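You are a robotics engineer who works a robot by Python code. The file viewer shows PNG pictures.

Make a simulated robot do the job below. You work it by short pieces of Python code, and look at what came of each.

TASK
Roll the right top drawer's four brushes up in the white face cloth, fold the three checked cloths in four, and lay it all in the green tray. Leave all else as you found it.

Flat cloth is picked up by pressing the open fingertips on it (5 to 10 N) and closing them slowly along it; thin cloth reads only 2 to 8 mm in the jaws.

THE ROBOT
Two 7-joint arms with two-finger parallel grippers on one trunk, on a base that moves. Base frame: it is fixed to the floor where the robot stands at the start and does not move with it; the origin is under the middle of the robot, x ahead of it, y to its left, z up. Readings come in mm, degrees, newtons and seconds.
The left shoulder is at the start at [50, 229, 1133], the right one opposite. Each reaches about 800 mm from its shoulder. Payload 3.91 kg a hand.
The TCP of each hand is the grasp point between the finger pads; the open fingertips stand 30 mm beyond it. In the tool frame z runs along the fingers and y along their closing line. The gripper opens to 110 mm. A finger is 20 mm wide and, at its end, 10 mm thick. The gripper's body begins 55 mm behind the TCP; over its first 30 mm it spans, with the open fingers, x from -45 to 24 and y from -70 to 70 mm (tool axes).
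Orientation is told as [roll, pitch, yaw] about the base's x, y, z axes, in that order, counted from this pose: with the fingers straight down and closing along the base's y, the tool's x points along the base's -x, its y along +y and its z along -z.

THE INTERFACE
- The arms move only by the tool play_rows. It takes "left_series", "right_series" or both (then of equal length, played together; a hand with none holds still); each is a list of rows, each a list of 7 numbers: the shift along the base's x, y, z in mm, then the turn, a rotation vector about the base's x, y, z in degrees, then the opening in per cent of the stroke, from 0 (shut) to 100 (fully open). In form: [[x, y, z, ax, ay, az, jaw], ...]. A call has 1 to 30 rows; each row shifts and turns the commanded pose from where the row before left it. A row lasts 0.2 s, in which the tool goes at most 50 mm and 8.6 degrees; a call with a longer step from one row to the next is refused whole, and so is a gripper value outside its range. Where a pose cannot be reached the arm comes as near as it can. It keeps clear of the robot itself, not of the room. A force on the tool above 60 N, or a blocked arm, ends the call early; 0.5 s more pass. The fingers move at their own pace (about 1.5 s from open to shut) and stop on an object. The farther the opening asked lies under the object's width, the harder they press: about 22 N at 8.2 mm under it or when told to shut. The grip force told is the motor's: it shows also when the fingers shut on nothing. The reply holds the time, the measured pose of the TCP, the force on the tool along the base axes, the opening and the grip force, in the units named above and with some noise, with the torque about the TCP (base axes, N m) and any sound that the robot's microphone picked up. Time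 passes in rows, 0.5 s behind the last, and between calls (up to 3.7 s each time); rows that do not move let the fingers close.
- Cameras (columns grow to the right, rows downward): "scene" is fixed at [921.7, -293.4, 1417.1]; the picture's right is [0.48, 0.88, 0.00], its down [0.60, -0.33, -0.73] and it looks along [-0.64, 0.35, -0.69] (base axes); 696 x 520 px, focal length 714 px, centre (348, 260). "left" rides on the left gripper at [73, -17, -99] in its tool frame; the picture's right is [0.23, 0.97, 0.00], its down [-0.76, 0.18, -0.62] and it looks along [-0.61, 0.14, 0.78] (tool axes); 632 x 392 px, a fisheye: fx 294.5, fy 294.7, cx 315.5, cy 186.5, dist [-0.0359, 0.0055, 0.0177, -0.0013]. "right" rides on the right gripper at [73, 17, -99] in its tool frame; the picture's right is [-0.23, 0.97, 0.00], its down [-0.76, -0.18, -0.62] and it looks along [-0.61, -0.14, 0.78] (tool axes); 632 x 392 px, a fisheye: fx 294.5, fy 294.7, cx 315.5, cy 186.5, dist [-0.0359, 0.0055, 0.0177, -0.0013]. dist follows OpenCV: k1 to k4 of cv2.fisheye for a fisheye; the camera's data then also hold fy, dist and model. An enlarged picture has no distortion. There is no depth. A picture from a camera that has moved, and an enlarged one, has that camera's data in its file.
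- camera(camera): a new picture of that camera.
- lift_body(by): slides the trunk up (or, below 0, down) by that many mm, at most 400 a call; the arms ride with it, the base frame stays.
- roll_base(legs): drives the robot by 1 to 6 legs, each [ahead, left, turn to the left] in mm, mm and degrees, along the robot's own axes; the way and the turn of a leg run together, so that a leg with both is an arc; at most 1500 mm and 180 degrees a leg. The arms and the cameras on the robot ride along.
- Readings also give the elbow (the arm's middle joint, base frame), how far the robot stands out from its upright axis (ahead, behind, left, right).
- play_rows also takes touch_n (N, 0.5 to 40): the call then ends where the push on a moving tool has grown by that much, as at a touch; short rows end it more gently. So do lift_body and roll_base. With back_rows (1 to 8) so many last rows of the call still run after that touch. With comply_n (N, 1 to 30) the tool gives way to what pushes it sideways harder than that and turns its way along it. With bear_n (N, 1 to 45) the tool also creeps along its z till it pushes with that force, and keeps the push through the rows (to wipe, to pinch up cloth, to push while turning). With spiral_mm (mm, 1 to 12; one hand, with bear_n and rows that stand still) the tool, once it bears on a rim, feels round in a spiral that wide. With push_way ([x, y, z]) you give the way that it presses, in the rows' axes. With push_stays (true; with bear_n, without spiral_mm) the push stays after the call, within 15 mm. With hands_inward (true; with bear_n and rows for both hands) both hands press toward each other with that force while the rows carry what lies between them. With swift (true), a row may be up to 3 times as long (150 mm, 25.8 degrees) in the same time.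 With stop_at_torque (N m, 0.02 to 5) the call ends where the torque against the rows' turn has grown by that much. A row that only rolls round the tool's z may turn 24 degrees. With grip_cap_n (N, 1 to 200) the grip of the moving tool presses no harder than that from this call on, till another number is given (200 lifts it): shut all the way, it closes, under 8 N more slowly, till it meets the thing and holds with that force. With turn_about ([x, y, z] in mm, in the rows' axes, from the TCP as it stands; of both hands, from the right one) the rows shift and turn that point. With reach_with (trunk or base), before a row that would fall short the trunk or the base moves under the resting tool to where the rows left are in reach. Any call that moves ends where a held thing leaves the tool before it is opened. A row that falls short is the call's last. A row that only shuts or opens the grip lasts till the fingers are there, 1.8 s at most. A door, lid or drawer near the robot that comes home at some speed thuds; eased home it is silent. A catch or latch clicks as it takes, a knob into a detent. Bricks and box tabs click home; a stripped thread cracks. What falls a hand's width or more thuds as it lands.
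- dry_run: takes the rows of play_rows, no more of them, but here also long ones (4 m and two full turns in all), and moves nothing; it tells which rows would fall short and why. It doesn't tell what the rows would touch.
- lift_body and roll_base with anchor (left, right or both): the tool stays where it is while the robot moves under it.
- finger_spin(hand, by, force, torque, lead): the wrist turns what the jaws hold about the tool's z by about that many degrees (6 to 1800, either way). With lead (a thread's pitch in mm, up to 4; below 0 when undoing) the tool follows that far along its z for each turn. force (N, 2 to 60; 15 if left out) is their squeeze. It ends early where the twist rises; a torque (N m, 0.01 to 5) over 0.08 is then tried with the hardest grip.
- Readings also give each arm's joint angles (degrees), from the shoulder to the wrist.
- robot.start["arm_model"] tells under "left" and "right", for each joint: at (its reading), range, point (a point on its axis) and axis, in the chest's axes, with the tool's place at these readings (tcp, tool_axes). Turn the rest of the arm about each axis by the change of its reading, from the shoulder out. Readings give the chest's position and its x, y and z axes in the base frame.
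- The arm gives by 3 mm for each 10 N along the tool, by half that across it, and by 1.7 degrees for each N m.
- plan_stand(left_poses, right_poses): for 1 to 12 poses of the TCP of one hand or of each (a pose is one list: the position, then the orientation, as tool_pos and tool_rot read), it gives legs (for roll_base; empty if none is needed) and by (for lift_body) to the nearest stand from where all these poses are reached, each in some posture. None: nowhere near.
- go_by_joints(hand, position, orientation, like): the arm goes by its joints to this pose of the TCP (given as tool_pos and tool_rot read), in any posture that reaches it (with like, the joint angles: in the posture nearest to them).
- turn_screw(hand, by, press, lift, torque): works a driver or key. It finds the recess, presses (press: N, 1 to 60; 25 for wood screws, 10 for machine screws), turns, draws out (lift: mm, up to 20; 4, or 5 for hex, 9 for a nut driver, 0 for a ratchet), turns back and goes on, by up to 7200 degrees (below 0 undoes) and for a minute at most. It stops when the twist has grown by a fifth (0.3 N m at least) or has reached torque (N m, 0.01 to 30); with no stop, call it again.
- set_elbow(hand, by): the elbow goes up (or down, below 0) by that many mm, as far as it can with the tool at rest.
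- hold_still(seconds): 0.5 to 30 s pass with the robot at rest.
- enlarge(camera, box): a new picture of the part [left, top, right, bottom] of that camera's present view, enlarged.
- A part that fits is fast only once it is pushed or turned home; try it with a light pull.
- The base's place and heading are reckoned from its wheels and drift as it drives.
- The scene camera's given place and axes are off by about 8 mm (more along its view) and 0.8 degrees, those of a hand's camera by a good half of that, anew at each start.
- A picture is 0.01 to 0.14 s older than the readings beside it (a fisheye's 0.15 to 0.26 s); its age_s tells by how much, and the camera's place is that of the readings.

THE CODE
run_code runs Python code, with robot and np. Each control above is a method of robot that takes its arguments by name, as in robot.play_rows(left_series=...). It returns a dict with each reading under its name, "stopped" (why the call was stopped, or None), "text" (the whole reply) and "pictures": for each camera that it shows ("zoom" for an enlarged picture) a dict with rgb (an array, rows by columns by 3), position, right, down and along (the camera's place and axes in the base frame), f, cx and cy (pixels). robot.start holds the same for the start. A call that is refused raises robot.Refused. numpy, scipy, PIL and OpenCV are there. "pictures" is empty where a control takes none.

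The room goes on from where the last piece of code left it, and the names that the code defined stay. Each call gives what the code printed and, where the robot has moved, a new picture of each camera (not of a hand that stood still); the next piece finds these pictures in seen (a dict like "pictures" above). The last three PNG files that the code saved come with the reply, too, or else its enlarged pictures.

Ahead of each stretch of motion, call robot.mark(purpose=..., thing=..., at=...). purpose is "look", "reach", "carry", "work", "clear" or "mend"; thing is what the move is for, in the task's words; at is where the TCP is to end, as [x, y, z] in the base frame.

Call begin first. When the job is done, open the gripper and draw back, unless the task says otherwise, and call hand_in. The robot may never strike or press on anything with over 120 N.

Request:
begin()

```text
The code runs in /workdir/runs/start0.
t: 0.0
left_tool_pos: [508.5, 221.1, 1048.8]
left_tool_rot: [-0.2, -0.2, 0.3]
left_force: [0.0, 0.0, 0.0]
left_torque: [0.0, 0.0, 0.0]
left_grip_width: 110.0
left_grasp_force: 0.2
left_joint angles: [109.7, 41.4, -99.8, 87.1, -75.5, 93.8, -134.8]
left_elbow: [282.0, 419.0, 1211.9]
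right_tool_pos: [384.6, -252.4, 1065.2]
right_tool_rot: [-0.2, -0.3, -0.1]
right_force: [0.0, 0.0, 0.0]
right_torque: [0.0, 0.0, 0.0]
right_grip_width: 110.0
right_grasp_force: 0.0
right_joint angles: [-23.5, 137.1, 30.3, 116.2, -51.8, 71.0, -137.9]
right_elbow: [158.9, -432.9, 1340.1]
trunk travel left (down, up): [-353.0, 150.0]
robot x, y, heading: [0.6, 1.5, -0.3]
stands out: [560.0, 300.0, 480.0, 510.0]
chest position: [0.0, -0.1, 1132.5]
chest axes: [[1.0, 0.0, 0.0], [0.0, 1.0, 0.0], [0.0, 0.0, 1.0]]
at 0 s; pictures: scene, right, left
```

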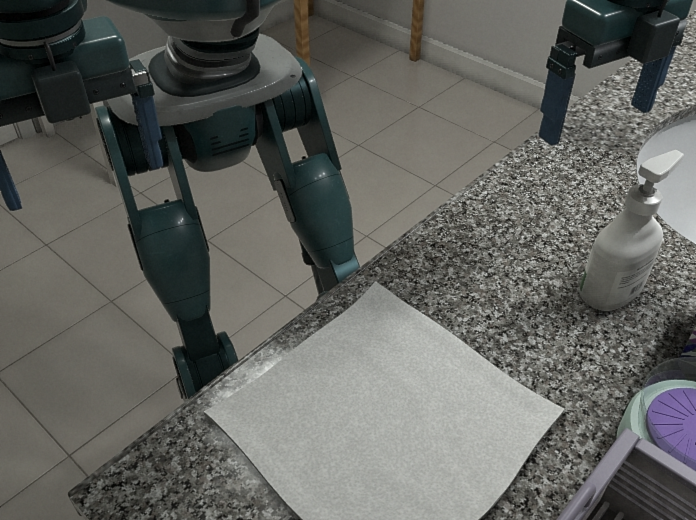

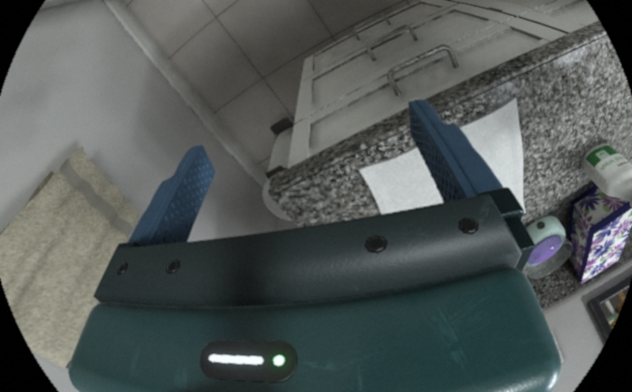

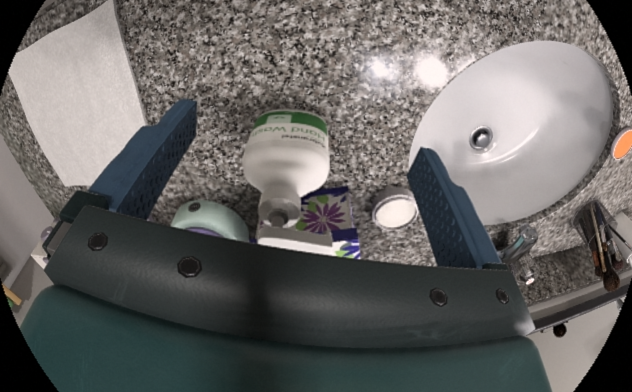

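```python
import numpy as np, cv2
from PIL import Image
print(robot.start.keys())
for k,v in robot.start['pictures'].items():
    print(k,{a:(b if a!='rgb' else b.shape) for a,b in v.items()})
print(robot.start['arm_model'])
print([m for m in dir(robot) if not m.startswith('_')])
for k,v in robot.start['pictures'].items():
    Image.fromarray(v['rgb']).resize((v['rgb'].shape[1]*2,v['rgb'].shape[0]*2),Image.LANCZOS).save(f's_{k}.png')
```

```text
dict_keys(['stopped', 'text', 't', 'left_tool_pos', 'left_tool_rot', 'left_force', 'left_torque', 'left_grip_width', 'left_grasp_force', 'left_joint angles', 'left_elbow', 'right_tool_pos', 'right_tool_rot', 'right_force', 'right_torque', 'right_grip_width', 'right_grasp_force', 'right_joint angles', 'right_elbow', 'trunk travel left (down, up)', 'robot x, y, heading', 'stands out', 'chest position', 'chest axes', 'pictures', 'arm_model'])
scene {'position': array([ 921.7, -293.4, 1417.1]), 'right': array([0.4758, 0.8796, 0.    ]), 'down': array([ 0.6036, -0.3265, -0.7274]), 'along': array([-0.6398,  0.3461, -0.6862]), 'f': 714.3, 'cx': 348.0, 'cy': 260.0, 'age_s': 0.089, 'rgb': (520, 696, 3)}
right {'position': array([ 311. , -234.8, 1163.2]), 'right': array([ 0.2285,  0.9736, -0.0014]), 'down': array([ 0.7593, -0.1774,  0.6261]), 'along': array([ 0.6093, -0.1442, -0.7797]), 'f': 294.5, 'cx': 315.5, 'cy': 186.5, 'fy': 294.7, 'dist': array([-0.0359,  0.0055,  0.0177, -0.0013]), 'model': 'fisheye', 'age_s': 0.188, 'rgb': (392, 632, 3)}
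left {'position': array([ 434.3,  203.9, 1147.6]), 'right': array([-0.2324,  0.9726, -0.0036]), 'down': array([0.759 , 0.1837, 0.6246]), 'along': array([ 0.6082,  0.1424, -0.7809]), 'f': 294.5, 'cx': 315.5, 'cy': 186.5, 'fy': 294.7, 'dist': array([-0.0359,  0.0055,  0.0177, -0.0013]), 'model': 'fisheye', 'age_s': 0.165, 'rgb': (392, 632, 3)}
{'left': {'at': [109.69, 41.37, -99.82, 87.06, -75.52, 93.82, -134.76], 'range': [[-66.0, 170.0], [-23.0, 147.0], [-147.0, 147.0], [2.0, 144.0], [-164.0, 164.0], [-115.0, 115.0], [-172.0, 172.0]], 'point': [[50.0, 164.6, 0.0], [50.0, 229.0, 0.0], [115.7, 290.5, 23.5], [282.4, 419.1, 79.5], [363.6, 365.4, 91.4], [507.7, 221.7, 106.1], [507.9, 221.5, 51.1]], 'axis': [[0.0, -1.0, 0.0], [-0.3369, 0.0, 0.9415], [-0.7066, -0.661, -0.2528], [0.2258, 0.128, -0.9657], [-0.706, 0.7046, -0.0717], [0.7064, 0.7078, 0.0001], [-0.0037, 0.0035, 1.0]], 'slides': [False, False, False, False, False, False, False], 'tcp': [508.4, 221.0, -83.9], 'tool_axes': [[-1.0, -0.0053, -0.0036], [-0.0052, 1.0, -0.0035], [0.0037, -0.0035, -1.0]]}, 'right': {'at': [-23.51, 137.11, 30.3, 116.25, -51.76, 71.03, -137.86], 'range': [[-66.0, 170.0], [-23.0, 147.0], [-147.0, 147.0], [2.0, 144.0], [-164.0, 164.0], [-115.0, 115.0], [-172.0, 172.0]], 'point': [[50.0, -164.6, 0.0], [50.0, -229.0, 0.0], [77.2, -292.3, 62.5], [159.2, -432.6, 207.7], [240.2, -380.8, 188.4], [383.7, -251.8, 122.4], [384.0, -251.9, 67.4]], 'axis': [[0.0, -1.0, 0.0], [-0.917, 0.0, 0.3989], [0.2923, -0.6806, 0.6718], [-0.2282, 0.6326, 0.7401], [0.7037, 0.6325, -0.3236], [-0.6697, 0.7426, -0.0049], [0.0044, -0.0026, -1.0]], 'slides': [False, False, False, False, False, False, False], 'tcp': [384.6, -252.3, -67.6], 'tool_axes': [[-1.0, 0.0017, -0.0044], [0.0017, 1.0, -0.0026], [0.0044, -0.0026, -1.0]]}}
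['Refused', 'start']
at 0 s; pictures: s_scene.png, s_right.png, s_left.png
```

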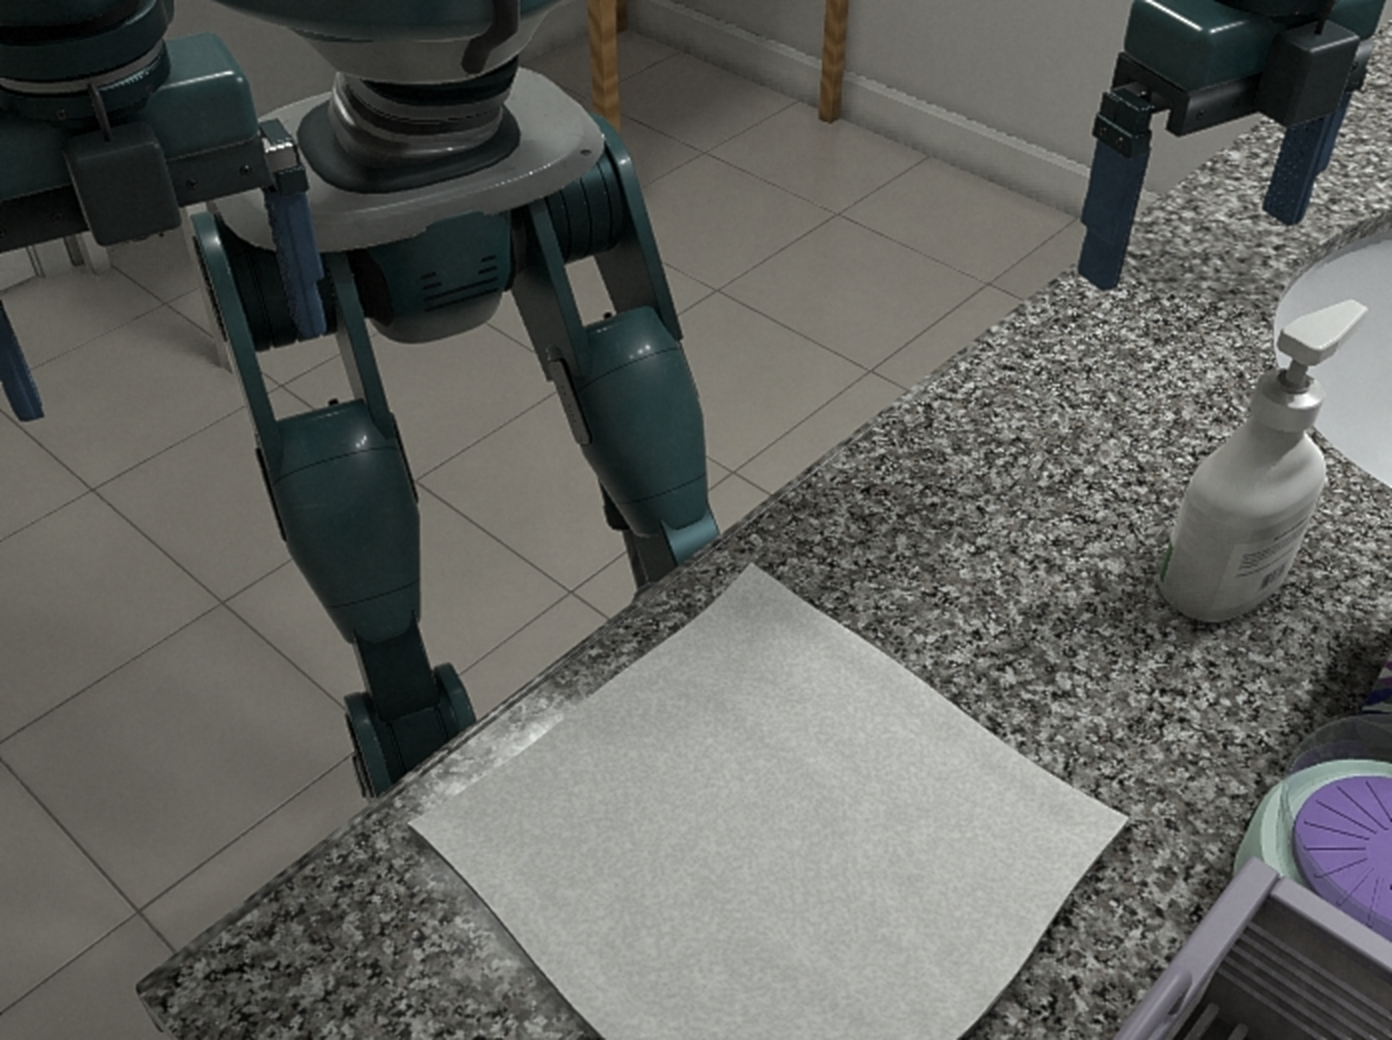

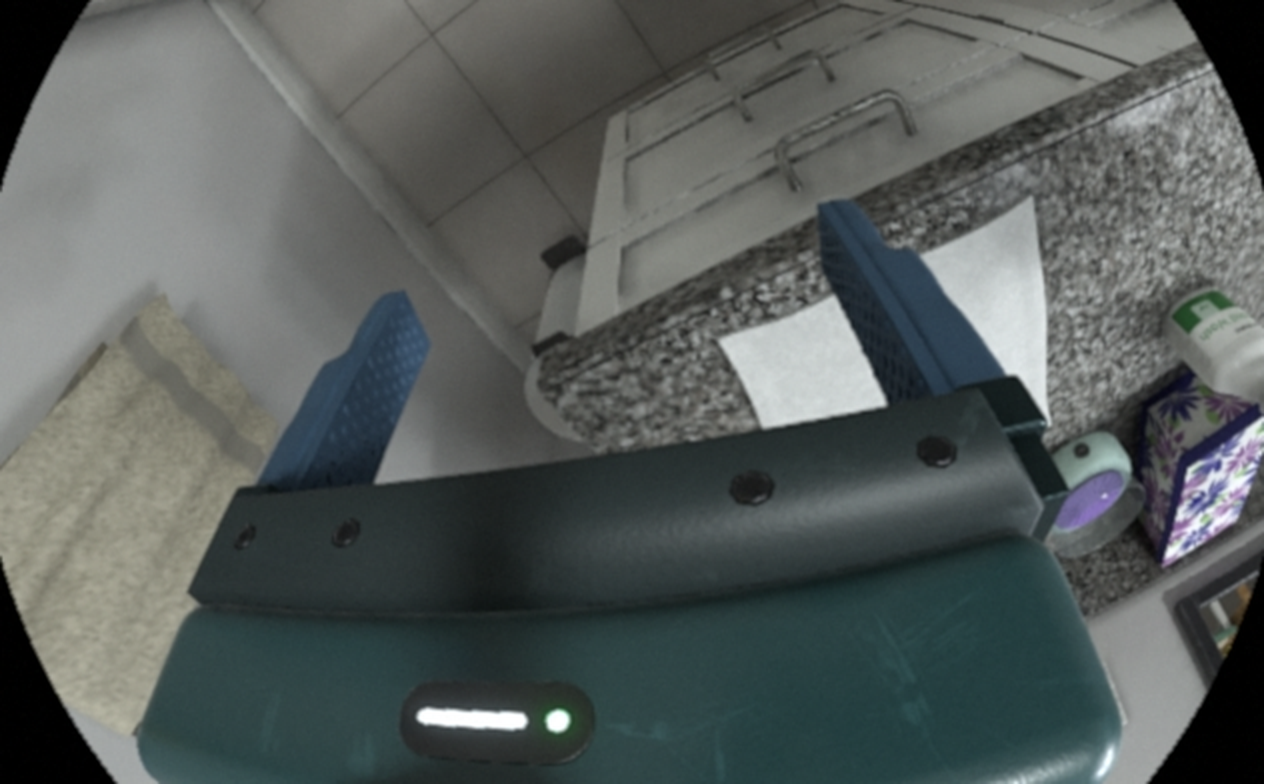

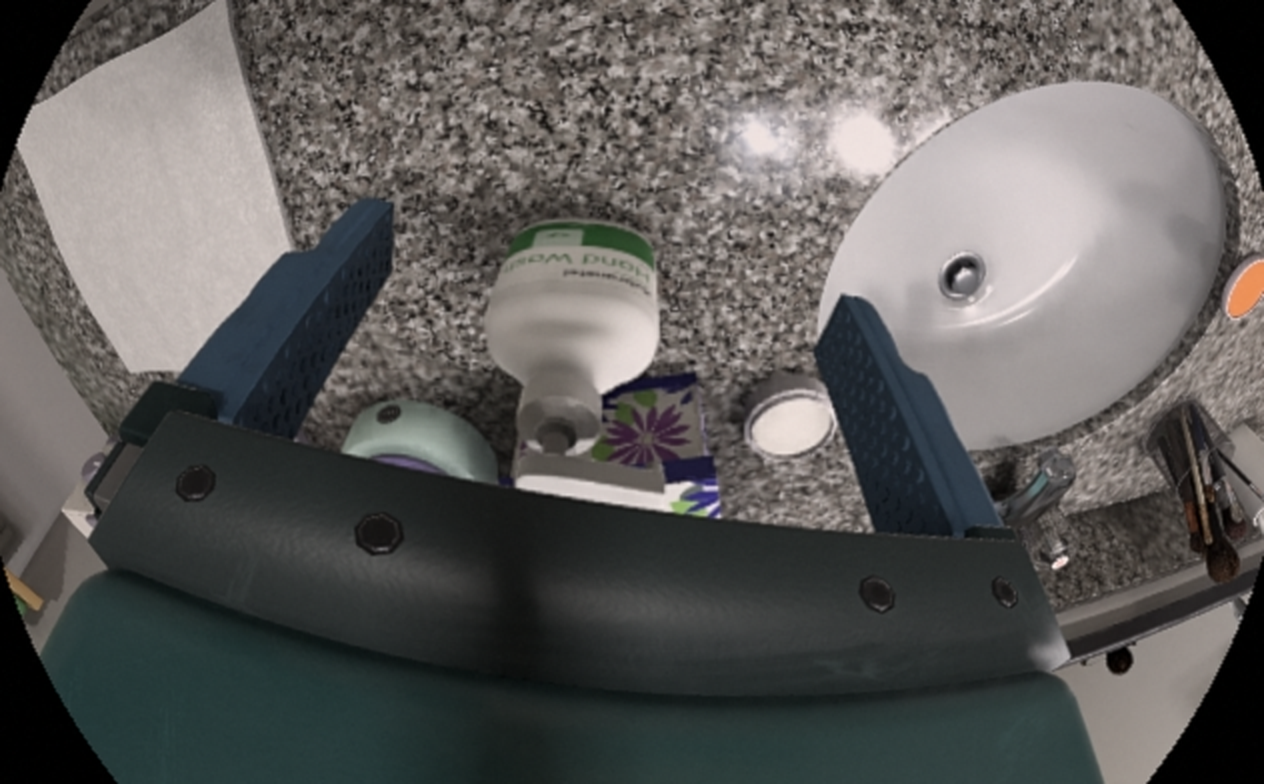

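```python
from scipy.spatial.transform import Rotation as Rot
def ray(p,u,v):
    x=(u-p['cx'])/p['f']; y=(v-p['cy'])/p.get('fy',p['f'])
    if p.get('model')=='fisheye':
        k=p['dist']; td=np.hypot(x,y); th=td
        for _ in range(20):
            f=th*(1+k[0]*th**2+k[1]*th**4+k[2]*th**6+k[3]*th**8)-td
            d=1+3*k[0]*th**2+5*k[1]*th**4+7*k[2]*th**6+9*k[3]*th**8
            th-=f/d
        s=np.sin(th)/max(td,1e-9)
        d=np.array([x*s,y*s,np.cos(th)])
    else:
        d=np.array([x,y,1.]); d/=np.linalg.norm(d)
    return np.array(p['position'],float), d[0]*np.array(p['right'])+d[1]*np.array(p['down'])+d[2]*np.array(p['along'])
def proj(p,P):
    P=np.asarray(P,float); q=P-np.array(p['position'])
    x=q@np.array(p['right']); y=q@np.array(p['down']); z=q@np.array(p['along'])
    if p.get('model')=='fisheye':
        r=np.hypot(x,y); th=np.arctan2(r,z); k=p['dist']
        td=th*(1+k[0]*th**2+k[1]*th**4+k[2]*th**6+k[3]*th**8)
        s=td/np.maximum(r,1e-9)
        u=p['cx']+p['f']*x*s; v=p['cy']+p['fy']*y*s
        bad=th>1.5
        return np.stack([np.where(bad,-1e4,u),np.where(bad,-1e4,v)],-1)
    bad=z<=1e-6
    return np.stack([np.where(bad,-1e4,p['cx']+p['f']*x/z),np.where(bad,-1e4,p['cy']+p.get('fy',p['f'])*y/z)],-1)
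def onz(p,u,v,z):
    o,d=ray(p,u,v); return o+d*(z-o[2])/d[2]
def onplane(p,u,v,P0,n):
    o,d=ray(p,u,v); n=np.array(n,float); return o+d*((np.array(P0)-o)@n)/(d@n)
def tri(*obs):
    A=np.zeros((3,3)); b=np.zeros(3); R=[]
    for p,u,v in obs:
        o,d=ray(p,u,v); M=np.eye(3)-np.outer(d,d); A+=M; b+=M@o; R.append((o,M))
    X=np.linalg.solve(A,b)
    return X.round(1),[round(float(np.linalg.norm(M@(X-o))),1) for o,M in R]
def ortho(p,z,x0,x1,y0,y1,s=2.0,name=None,grid=50):
    # top view: up = +x, left = +y
    H=int((x1-x0)*s); W=int((y1-y0)*s)
    X=x1-(np.arange(H)+.5)/s; Y=y1-(np.arange(W)+.5)/s
    XX,YY=np.meshgrid(X,Y,indexing='ij')
    uv=proj(p,np.stack([XX,YY,np.full_like(XX,z)],-1)).astype(np.float32)
    im=cv2.remap(p['rgb'],uv[...,0],uv[...,1],cv2.INTER_CUBIC)
    if grid:
        im=im.copy()
        for x in np.arange(np.ceil(x0/grid)*grid,x1,grid):
            r=int((x1-x)*s); ov=im.copy(); cv2.line(ov,(0,r),(W,r),(255,255,0),1); im=cv2.addWeighted(ov,.35,im,.65,0); cv2.putText(im,f'{x:.0f}',(2,r-2),0,.45,(255,60,60),1)
        for y in np.arange(np.ceil(y0/grid)*grid,y1,grid):
            c=int((y1-y)*s); ov=im.copy(); cv2.line(ov,(c,0),(c,H),(255,255,0),1); im=cv2.addWeighted(ov,.35,im,.65,0); cv2.putText(im,f'{y:.0f}',(c+2,12),0,.45,(60,255,60),1)
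    if name: Image.fromarray(im).save(name)
    return im
def big(p,name,k=2,flip=False):
    im=Image.fromarray(p['rgb']).resize((p['rgb'].shape[1]*k,p['rgb'].shape[0]*k),Image.LANCZOS)
    if flip: im=im.rotate(180)
    im.save(name)
S0=robot.start['pictures']
sc,R0,L0=S0['scene'],S0['right'],S0['left']
# cloth corners
print('near-left',tri((sc,376,282),(R0,516,99)))
print('near-right',tri((sc,205,412),(R0,359.5,169.5),(L0,9,55)))
print('near-right',tri((sc,205,412),(R0,359.5,169.5)))
print('far-left',tri((sc,564,409),(R0,523,213)))
print('counter corner',tri((sc,69,495),(R0,272,182)))
for box in ([0,130,130,330],[500,130,632,340]):
    r=robot.enlarge(camera='left',box=box)
r=robot.enlarge(camera='right',box=[280,0,632,150])
```

```text
near-left (array([460.6, -12.5, 872.4]), [3.6, 3.6])
near-right (array([ 527.4, -227.3,  863.5]), [4.1, 4.1, 5.2])
near-right (array([ 526.8, -229. ,  869.6]), [1.1, 1.1])
far-left (array([682.4,  55.1, 870. ]), [5.6, 5.6])
counter corner (array([ 536.8, -353.9,  847. ]), [4.2, 4.2])
at 0 s; pictures: 002_zoom.png, 003_zoom.png, 004_zoom.png
```

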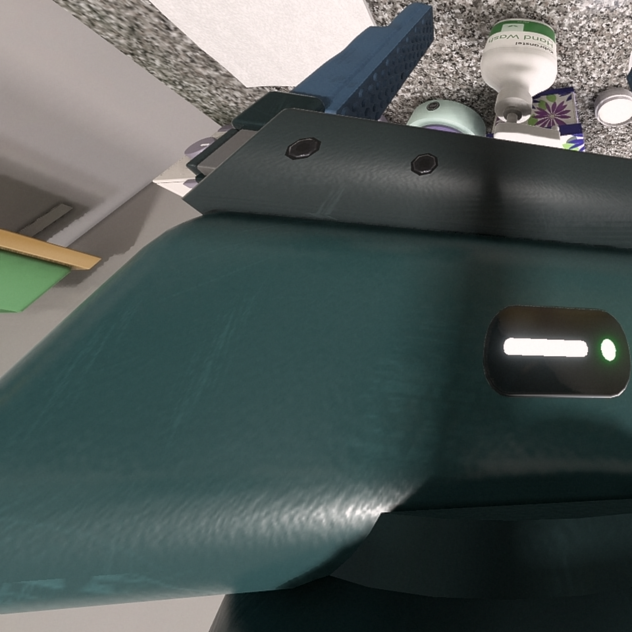

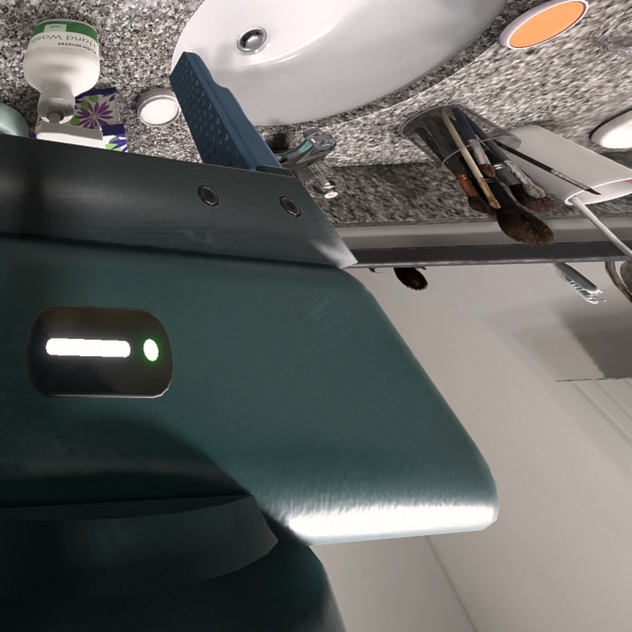

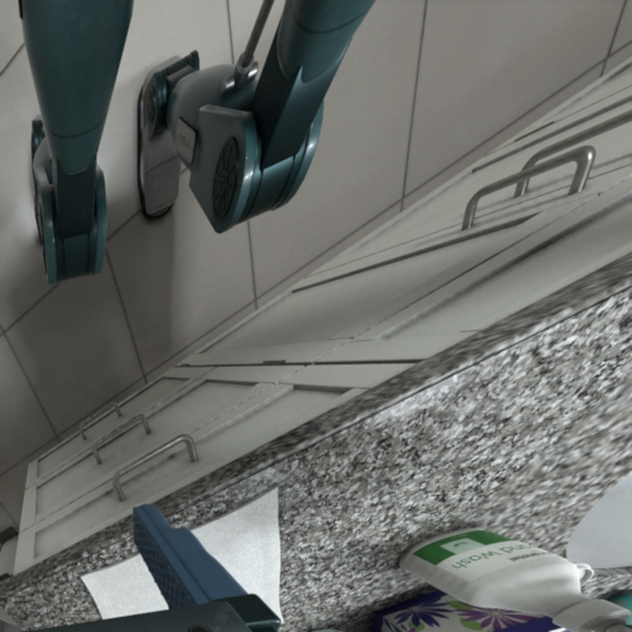

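```python
Z={}
def zoom(cam,box,name=None,flip=False):
    r=robot.enlarge(camera=cam,box=[float(b) for b in box])
    p=r['pictures']['zoom']
    if name:
        Z[name]=p
        im=Image.fromarray(p['rgb'])
        if flip: im=im.rotate(180)
        im.save(name+'.png')
    return p
p=zoom('left',[0,250,60,350],'a1'); print({a:b for a,b in p.items() if a!='rgb'})
p=zoom('right',[0,0,200,200],'a2'); print({a:b for a,b in p.items() if a!='rgb'})
p=zoom('right',[0,192,200,392],'a3'); print({a:b for a,b in p.items() if a!='rgb'})
```

```text
{'position': array([ 434.3,  203.9, 1147.6]), 'right': array([-0.2324,  0.9726, -0.0036]), 'down': array([0.759 , 0.1837, 0.6246]), 'along': array([ 0.6082,  0.1424, -0.7809]), 'f': 344.4, 'cx': 738.3, 'cy': -106.6, 'age_s': 0.165}
{'position': array([ 311. , -234.8, 1163.2]), 'right': array([ 0.2285,  0.9736, -0.0014]), 'down': array([ 0.7593, -0.1774,  0.6261]), 'along': array([ 0.6093, -0.1442, -0.7797]), 'f': 284.1, 'cx': 609.0, 'cy': 609.0, 'age_s': 0.188}
{'position': array([ 311. , -234.8, 1163.2]), 'right': array([ 0.2285,  0.9736, -0.0014]), 'down': array([ 0.7593, -0.1774,  0.6261]), 'along': array([ 0.6093, -0.1442, -0.7797]), 'f': 297.4, 'cx': 637.7, 'cy': -6.0, 'age_s': 0.188}
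at 0 s; pictures: a1.png, a2.png, a3.png
```

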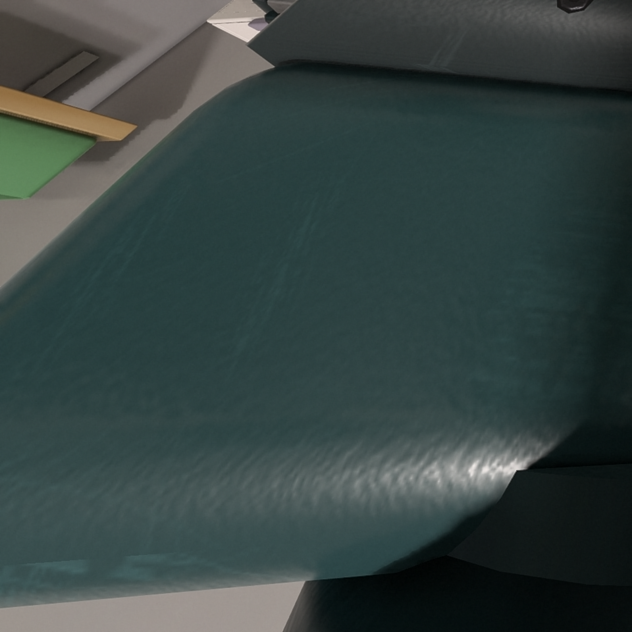

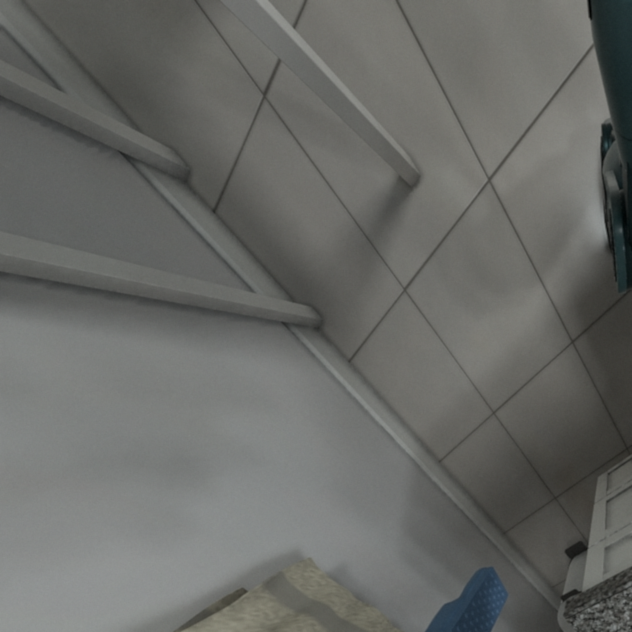

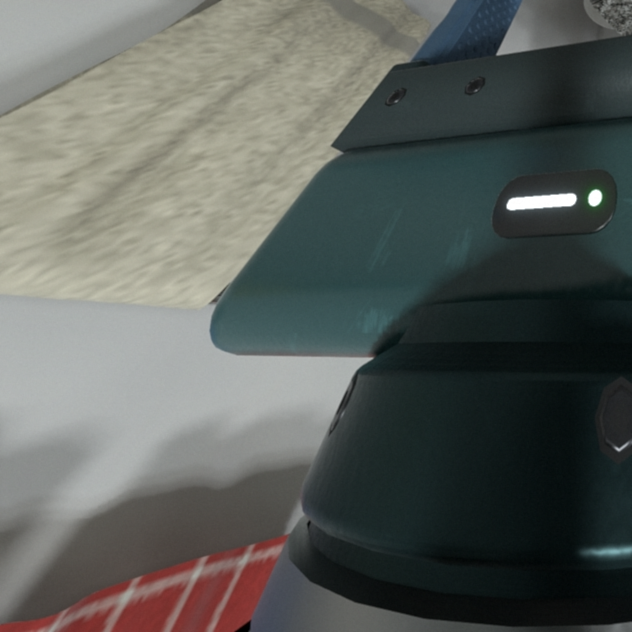

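```python
p=zoom('right',[432,192,632,392],'a4',True)
p=zoom('left',[432,0,632,200],'a5',True)
p=zoom('left',[0,0,200,200],'a6',True)
```

```text
at 0 s; pictures: a4.png, a5.png, a6.png
```

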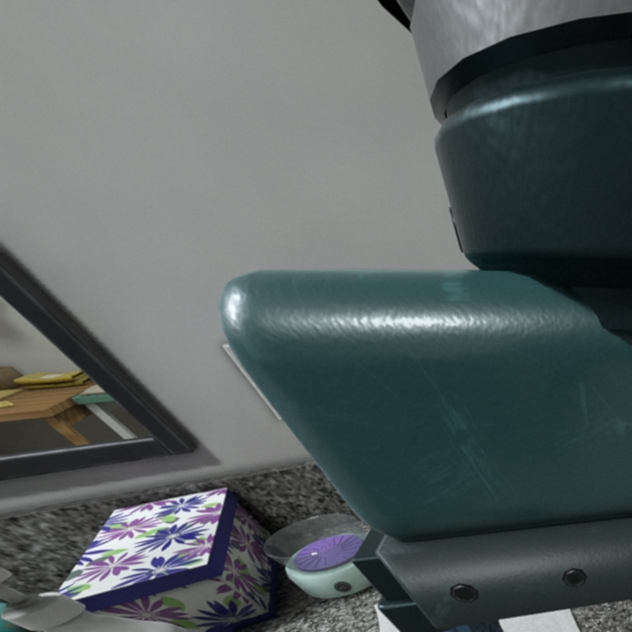

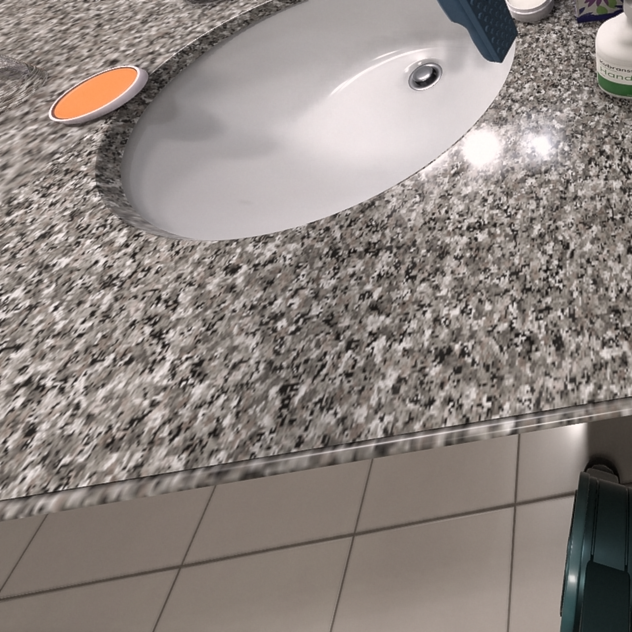

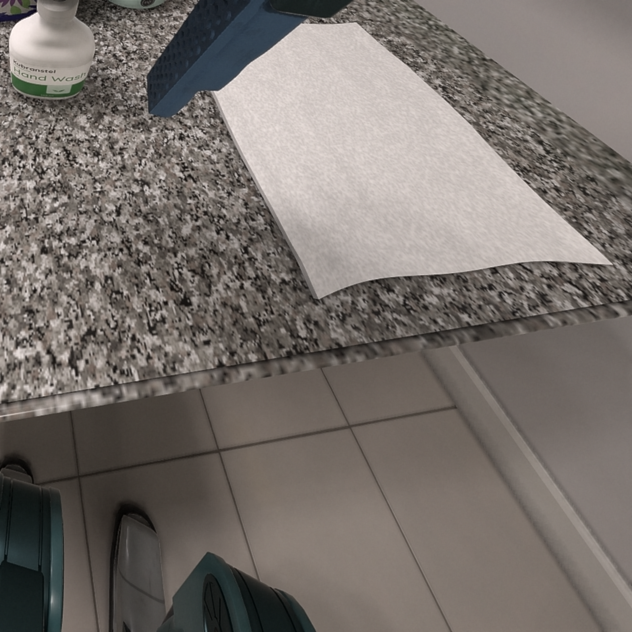

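```python
p=zoom('left',[0,192,200,392],'a7',True)
p=zoom('left',[432,192,632,392],'a8',True)
p=zoom('right',[0,300,100,392],'a9',True)
```

```text
at 0 s; pictures: a7.png, a8.png, a9.png
```

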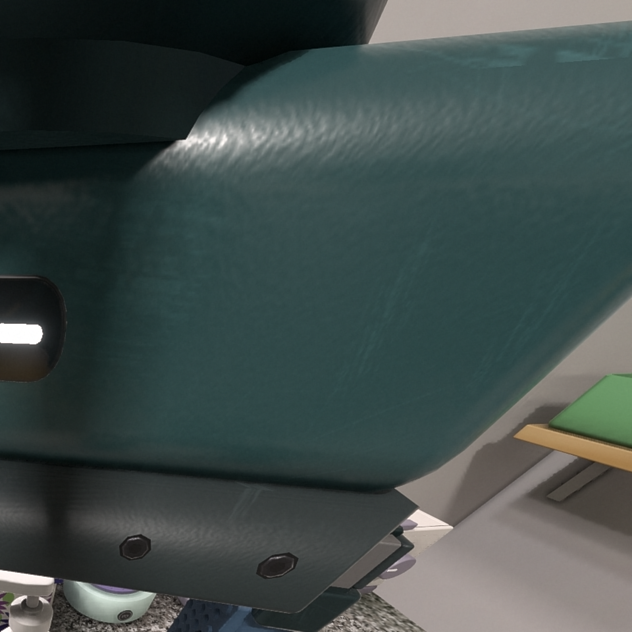

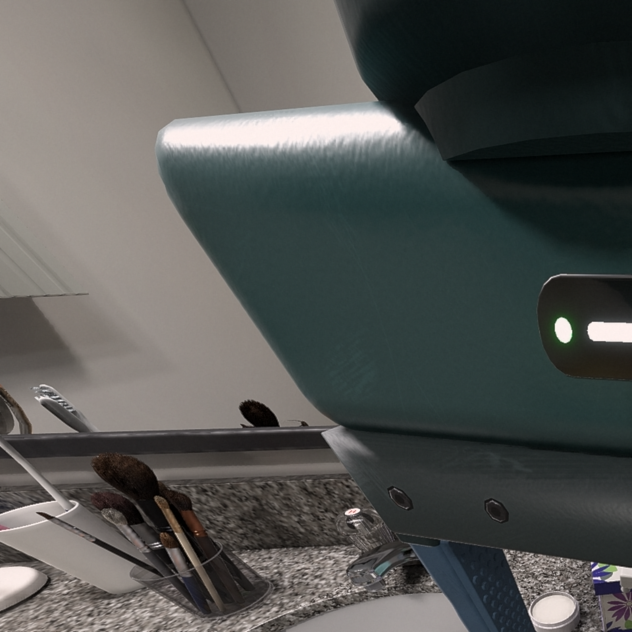

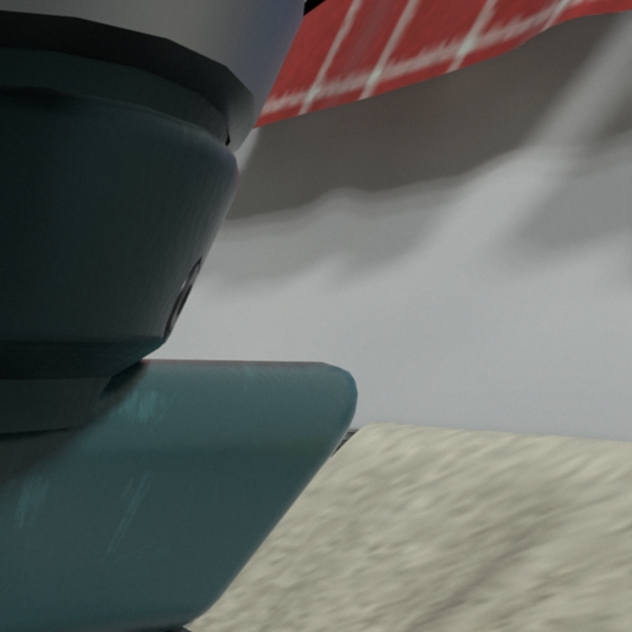

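```python
p=zoom('right',[575,275,632,345],'a10',True)
p=zoom('scene',[240,0,480,100],'a11')
p=zoom('scene',[0,80,160,240],'a12')
for n,(u,v) in dict(shelfcorner=(136,126),tray_bot=(96,139),tray_top=(28,197),shelf_left=(0,100)).items():
    print(n,ray(Z['a1'],u,v)[1].round(3))
# floor features from right cam
for n,(u,v) in dict(leg1=(412,180),leg2=(316,320),leg3=(183,172),skirt1=(217,212),skirt2=(351,360),skirt3=(441,461),skirt4=(506,531)).items():
    print(n,onz(Z['a2'],u,v,0).round(0))
for n,(u,v) in dict(leg1=(415,60),leg2=(311,15),sk1=(330,19),sk2=(530,113)).items():
    print(n,onz(sc,u,v,0).round(0))
```

```text
shelfcorner [ 0.719 -0.675 -0.166]
tray_bot [ 0.709 -0.69  -0.147]
tray_top [ 0.715 -0.693 -0.091]
shelf_left [ 0.64  -0.751 -0.163]
leg1 [-158. -607.    0.]
leg2 [  -17. -1030.     0.]
leg3 [ -291. -1124.     0.]
skirt1 [ -229. -1107.     0.]
skirt2 [   80. -1000.     0.]
skirt3 [ 394. -895.    0.]
skirt4 [ 700. -783.    0.]
leg1 [-1323.  1234.     0.]
leg2 [-1906.  1045.     0.]
sk1 [-1829.  1102.     0.]
sk2 [-776. 1390.    0.]
at 0 s; pictures: a10.png, a11.png, a12.png
```

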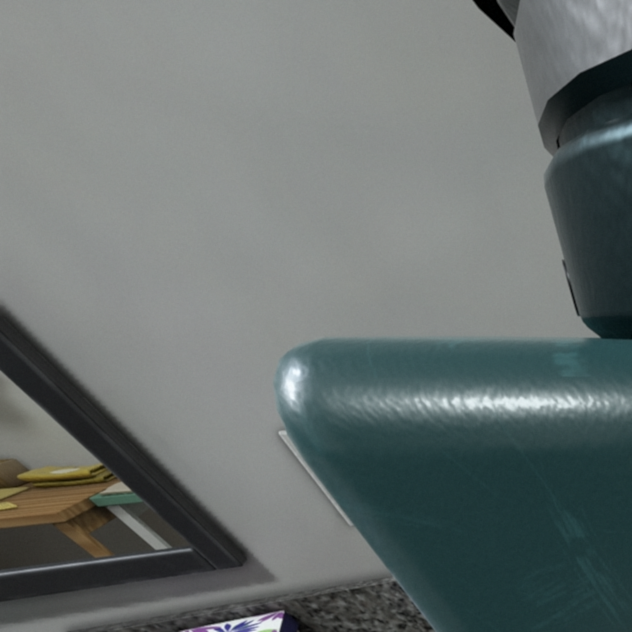

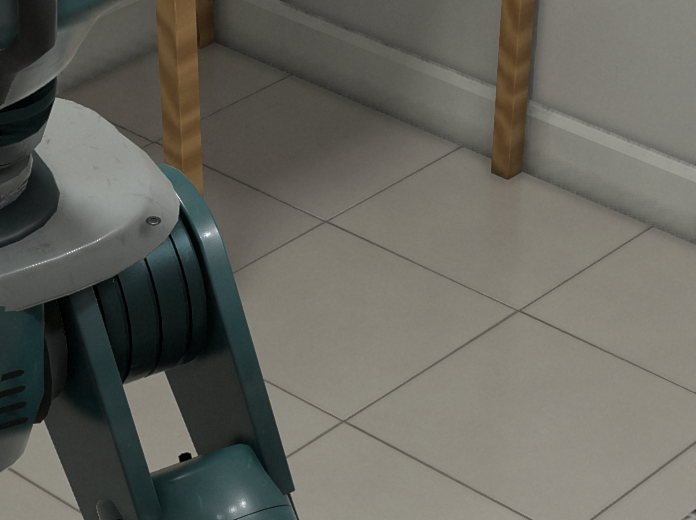

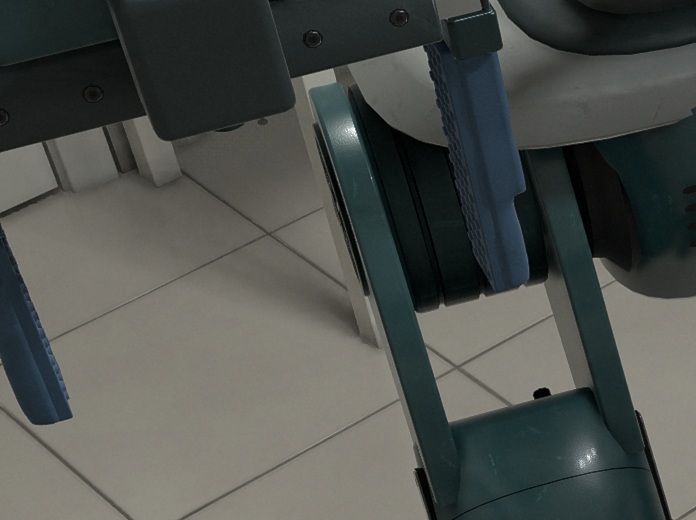

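```python
TH=np.radians(19.2)
def setroom(th):
    global TH,E1,E2,RM
    TH=th; E1=np.array([np.cos(TH),np.sin(TH),0]); E2=np.array([-np.sin(TH),np.cos(TH),0]); RM=np.stack([E1,E2,[0,0,1]],1)
setroom(TH)
def W(a,b,z): return RM@np.array([a,b,z],float)
def rm(P): return (np.asarray(P,float)@RM)
def rect(p,O,U,V,u0,u1,v0,v1,s=2.0,name=None,grid=50):
    # image right = decreasing u, image up = increasing v ; room coords
    H=int((v1-v0)*s); Wd=int((u1-u0)*s)
    vv=v1-(np.arange(H)+.5)/s; uu=u1-(np.arange(Wd)+.5)/s
    VV,UU=np.meshgrid(vv,uu,indexing='ij')
    P=(np.array(O,float)+UU[...,None]*np.array(U,float)+VV[...,None]*np.array(V,float))@RM.T
    uv=proj(p,P).astype(np.float32)
    im=cv2.remap(p['rgb'],uv[...,0],uv[...,1],cv2.INTER_CUBIC)
    if grid:
        ov=im.copy()
        for v in np.arange(np.ceil(v0/grid)*grid,v1,grid):
            r=int((v1-v)*s); cv2.line(ov,(0,r),(Wd,r),(255,255,0),1)
        for u in np.arange(np.ceil(u0/grid)*grid,u1,grid):
            c=int((u1-u)*s); cv2.line(ov,(c,0),(c,H),(255,255,0),1)
        im=cv2.addWeighted(ov,.3,im,.7,0)
        for v in np.arange(np.ceil(v0/grid)*grid,v1,grid):
            r=int((v1-v)*s); cv2.putText(im,f'{v:.0f}',(2,r-2),0,.45,(255,60,60),1)
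        for u in np.arange(np.ceil(u0/grid)*grid,u1,grid):
            c=int((u1-u)*s); cv2.putText(im,f'{u:.0f}',(c+2,12),0,.45,(60,255,60),1)
    if name: Image.fromarray(im).save(name+'.png')
    return im
def top(p,z,a0,a1,b0,b1,s=2.,name=None,grid=50): return rect(p,(0,0,z),(0,1,0),(1,0,0),b0,b1,a0,a1,s,name,grid)
def front(p,a,b0,b1,z0,z1,s=2.,name=None,grid=50): return rect(p,(a,0,0),(0,1,0),(0,0,1),b0,b1,z0,z1,s,name,grid)
pz=zoom('right',[270,10,530,200]); Z['dr']=pz
big(pz,'dr.png',2,True)
top(sc,868,300,900,-600,200,1.5,'t1')
top(R0,868,300,900,-600,200,1.5,'t2')
```

```text
at 0 s; pictures: dr.png, t1.png, t2.png
```

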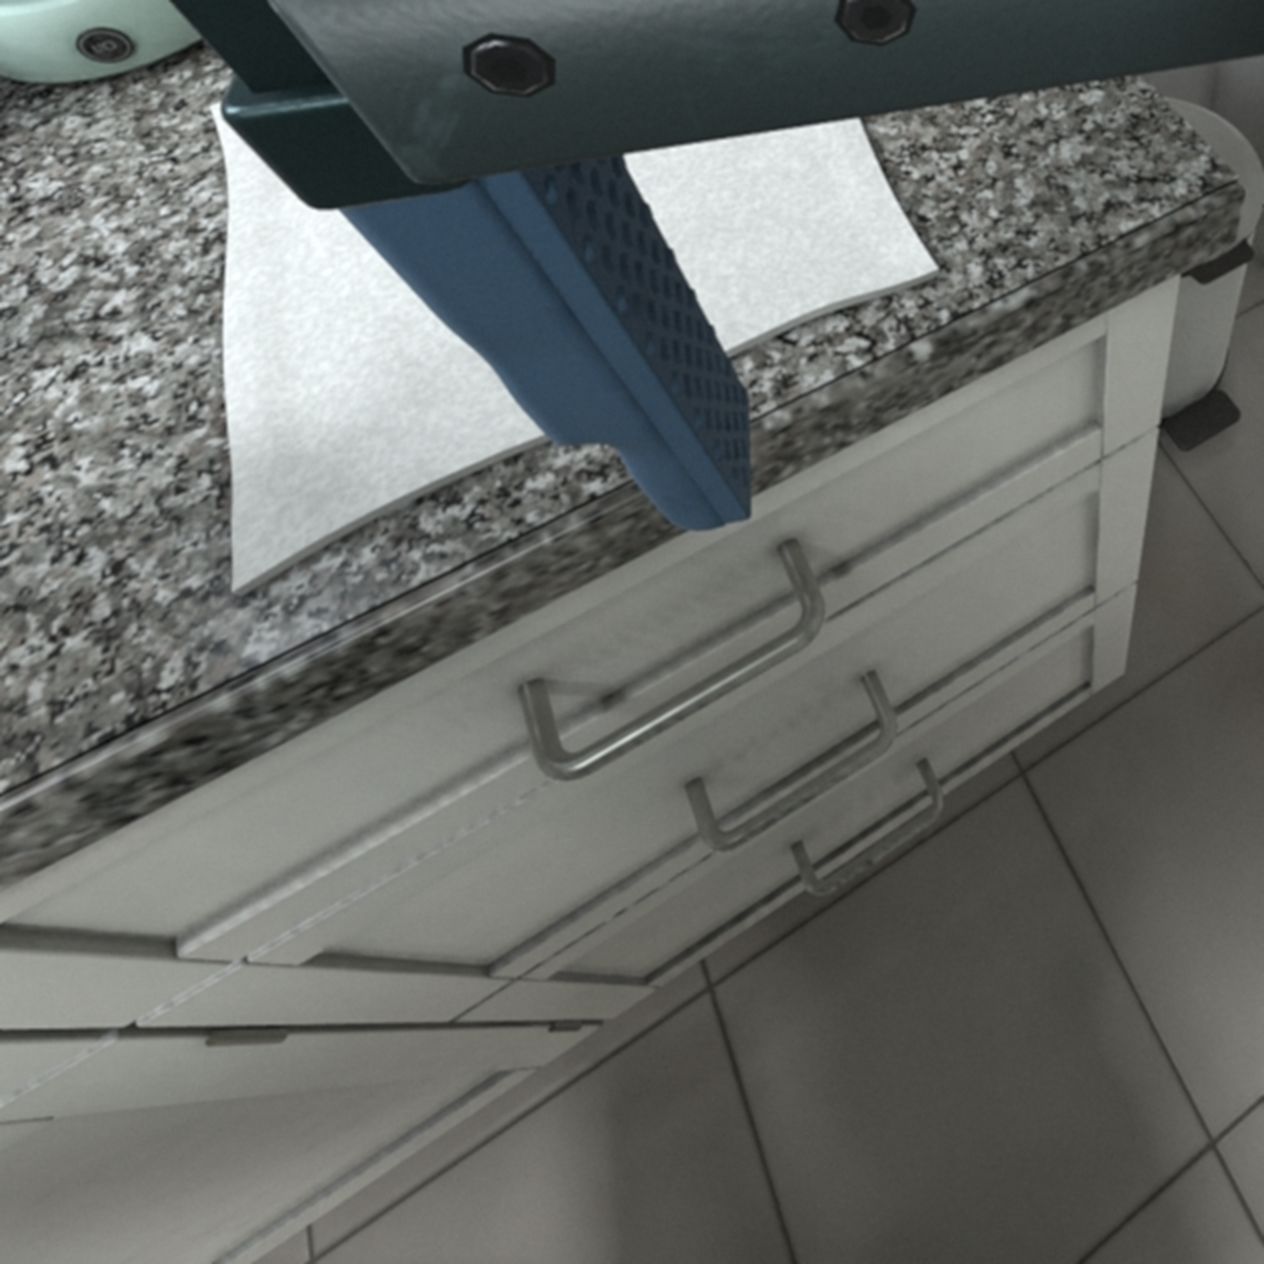

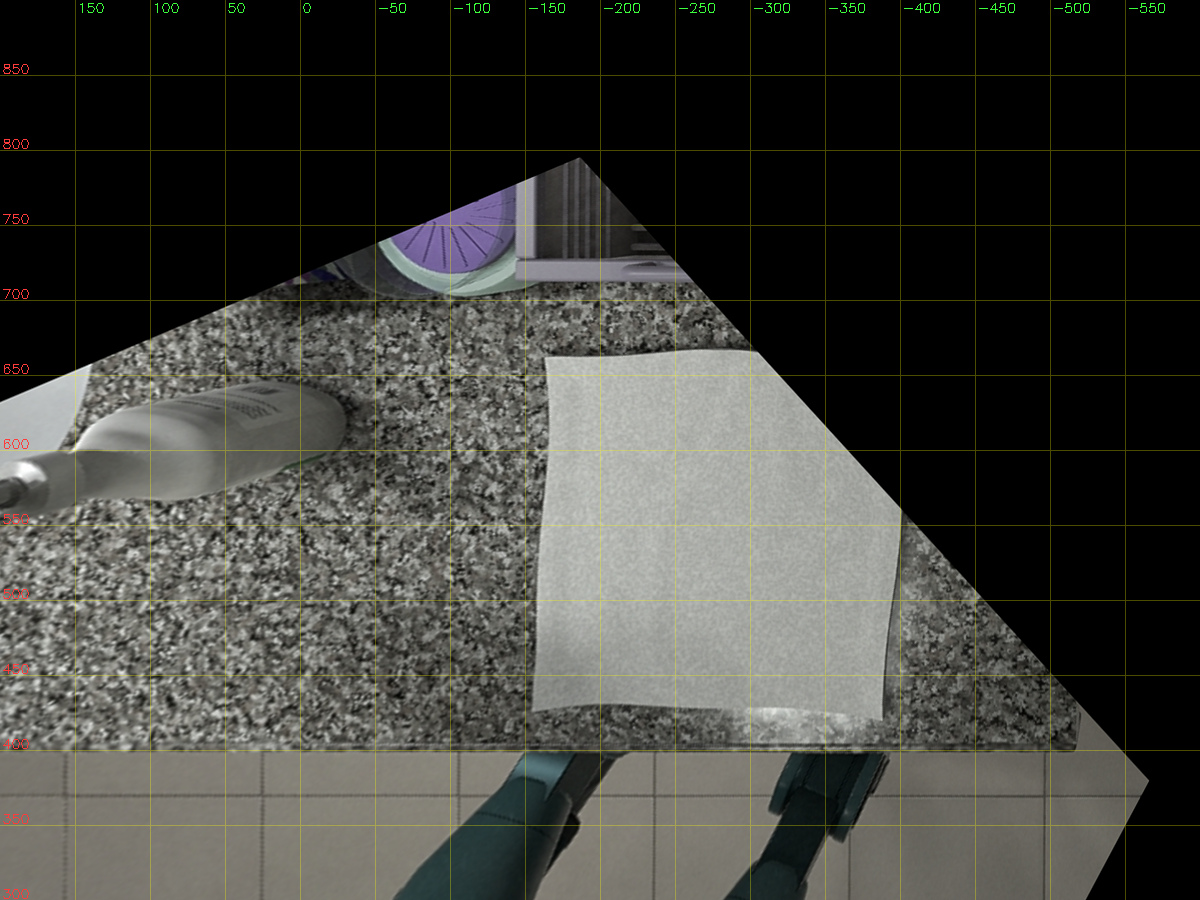

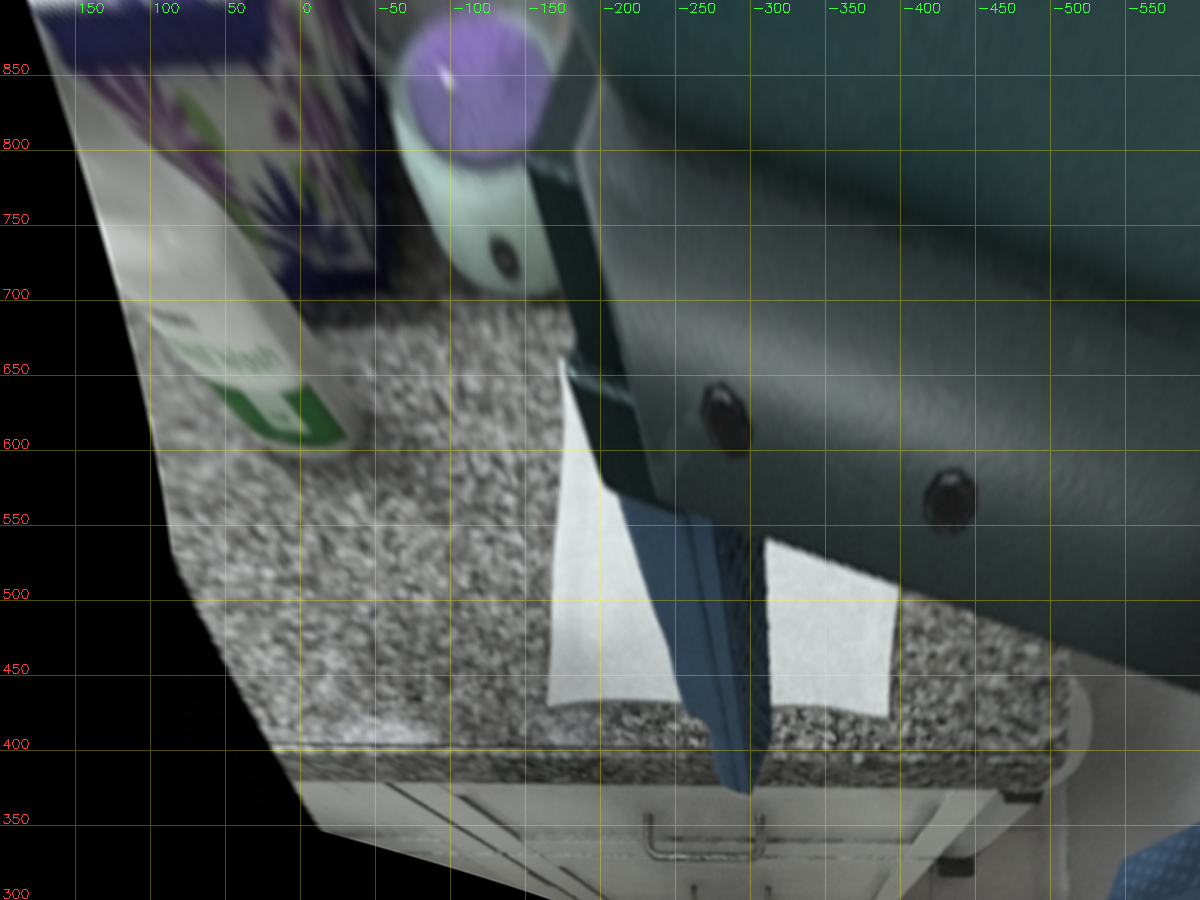

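```python
def fl(p,u,v,k=2):  # pixel of a k-times enlarged, flipped picture -> original
    h,w=p['rgb'].shape[:2]; return (p,(w*k-1-u+.5)/k-.5,(h*k-1-v+.5)/k-.5)
def ona(o,a): return rm(onplane(*o,W(a,0,0),E1)).round(1)
def onb(o,b): return rm(onplane(*o,W(0,b,0),E2)).round(1)
def onzz(o,z): return rm(onz(*o,z)).round(1)
for a in (415,425,435):
    f1=ona(fl(pz,532,684),a); f2=ona(fl(pz,789,543),a)
    print(a,f1,f2,'bar',onzz(fl(pz,685,712),f1[2]), 'dr bottom corners',ona(fl(pz,135,1026),a-6),ona(fl(pz,1160,428),a-6),'cab bottom',ona(fl(pz,1126,674),a-6), 'cnt under',ona(fl(pz,1238,245),400))
print(onzz(fl(pz,705,960),0),onzz(fl(pz,1015,750),0))
front(pz,420,-560,60,80,900,1.2,'f1')
```

```text
415 [ 415.  -194.9  746.4] [ 415.  -300.7  744. ] bar [ 373.2 -242.2  746.4] dr bottom corners [409.  -10.  665.4] [ 409.  -497.8  650.5] cab bottom [ 409.  -496.2  123.3] cnt under [ 400.  -520.8  816.7]
425 [ 425.  -188.4  725.4] [ 425.  -299.5  722.9] bar [ 381.1 -238.1  725.4] dr bottom corners [419.    6.3 639.5] [ 419.  -506.8  623.9] cab bottom [ 419.  -505.2   69.3] cnt under [ 400.  -520.8  816.7]
435 [ 435.  -181.9  704.4] [ 435.  -298.3  701.8] bar [ 389.  -234.   704.4] dr bottom corners [429.   22.7 613.6] [ 429.  -515.8  597.3] cab bottom [ 429.  -514.1   15.3] cnt under [ 400.  -520.8  816.7]
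[435.6 -43.    0. ] [ 432.5 -376.6    0. ]
at 0 s; pictures: f1.png
```

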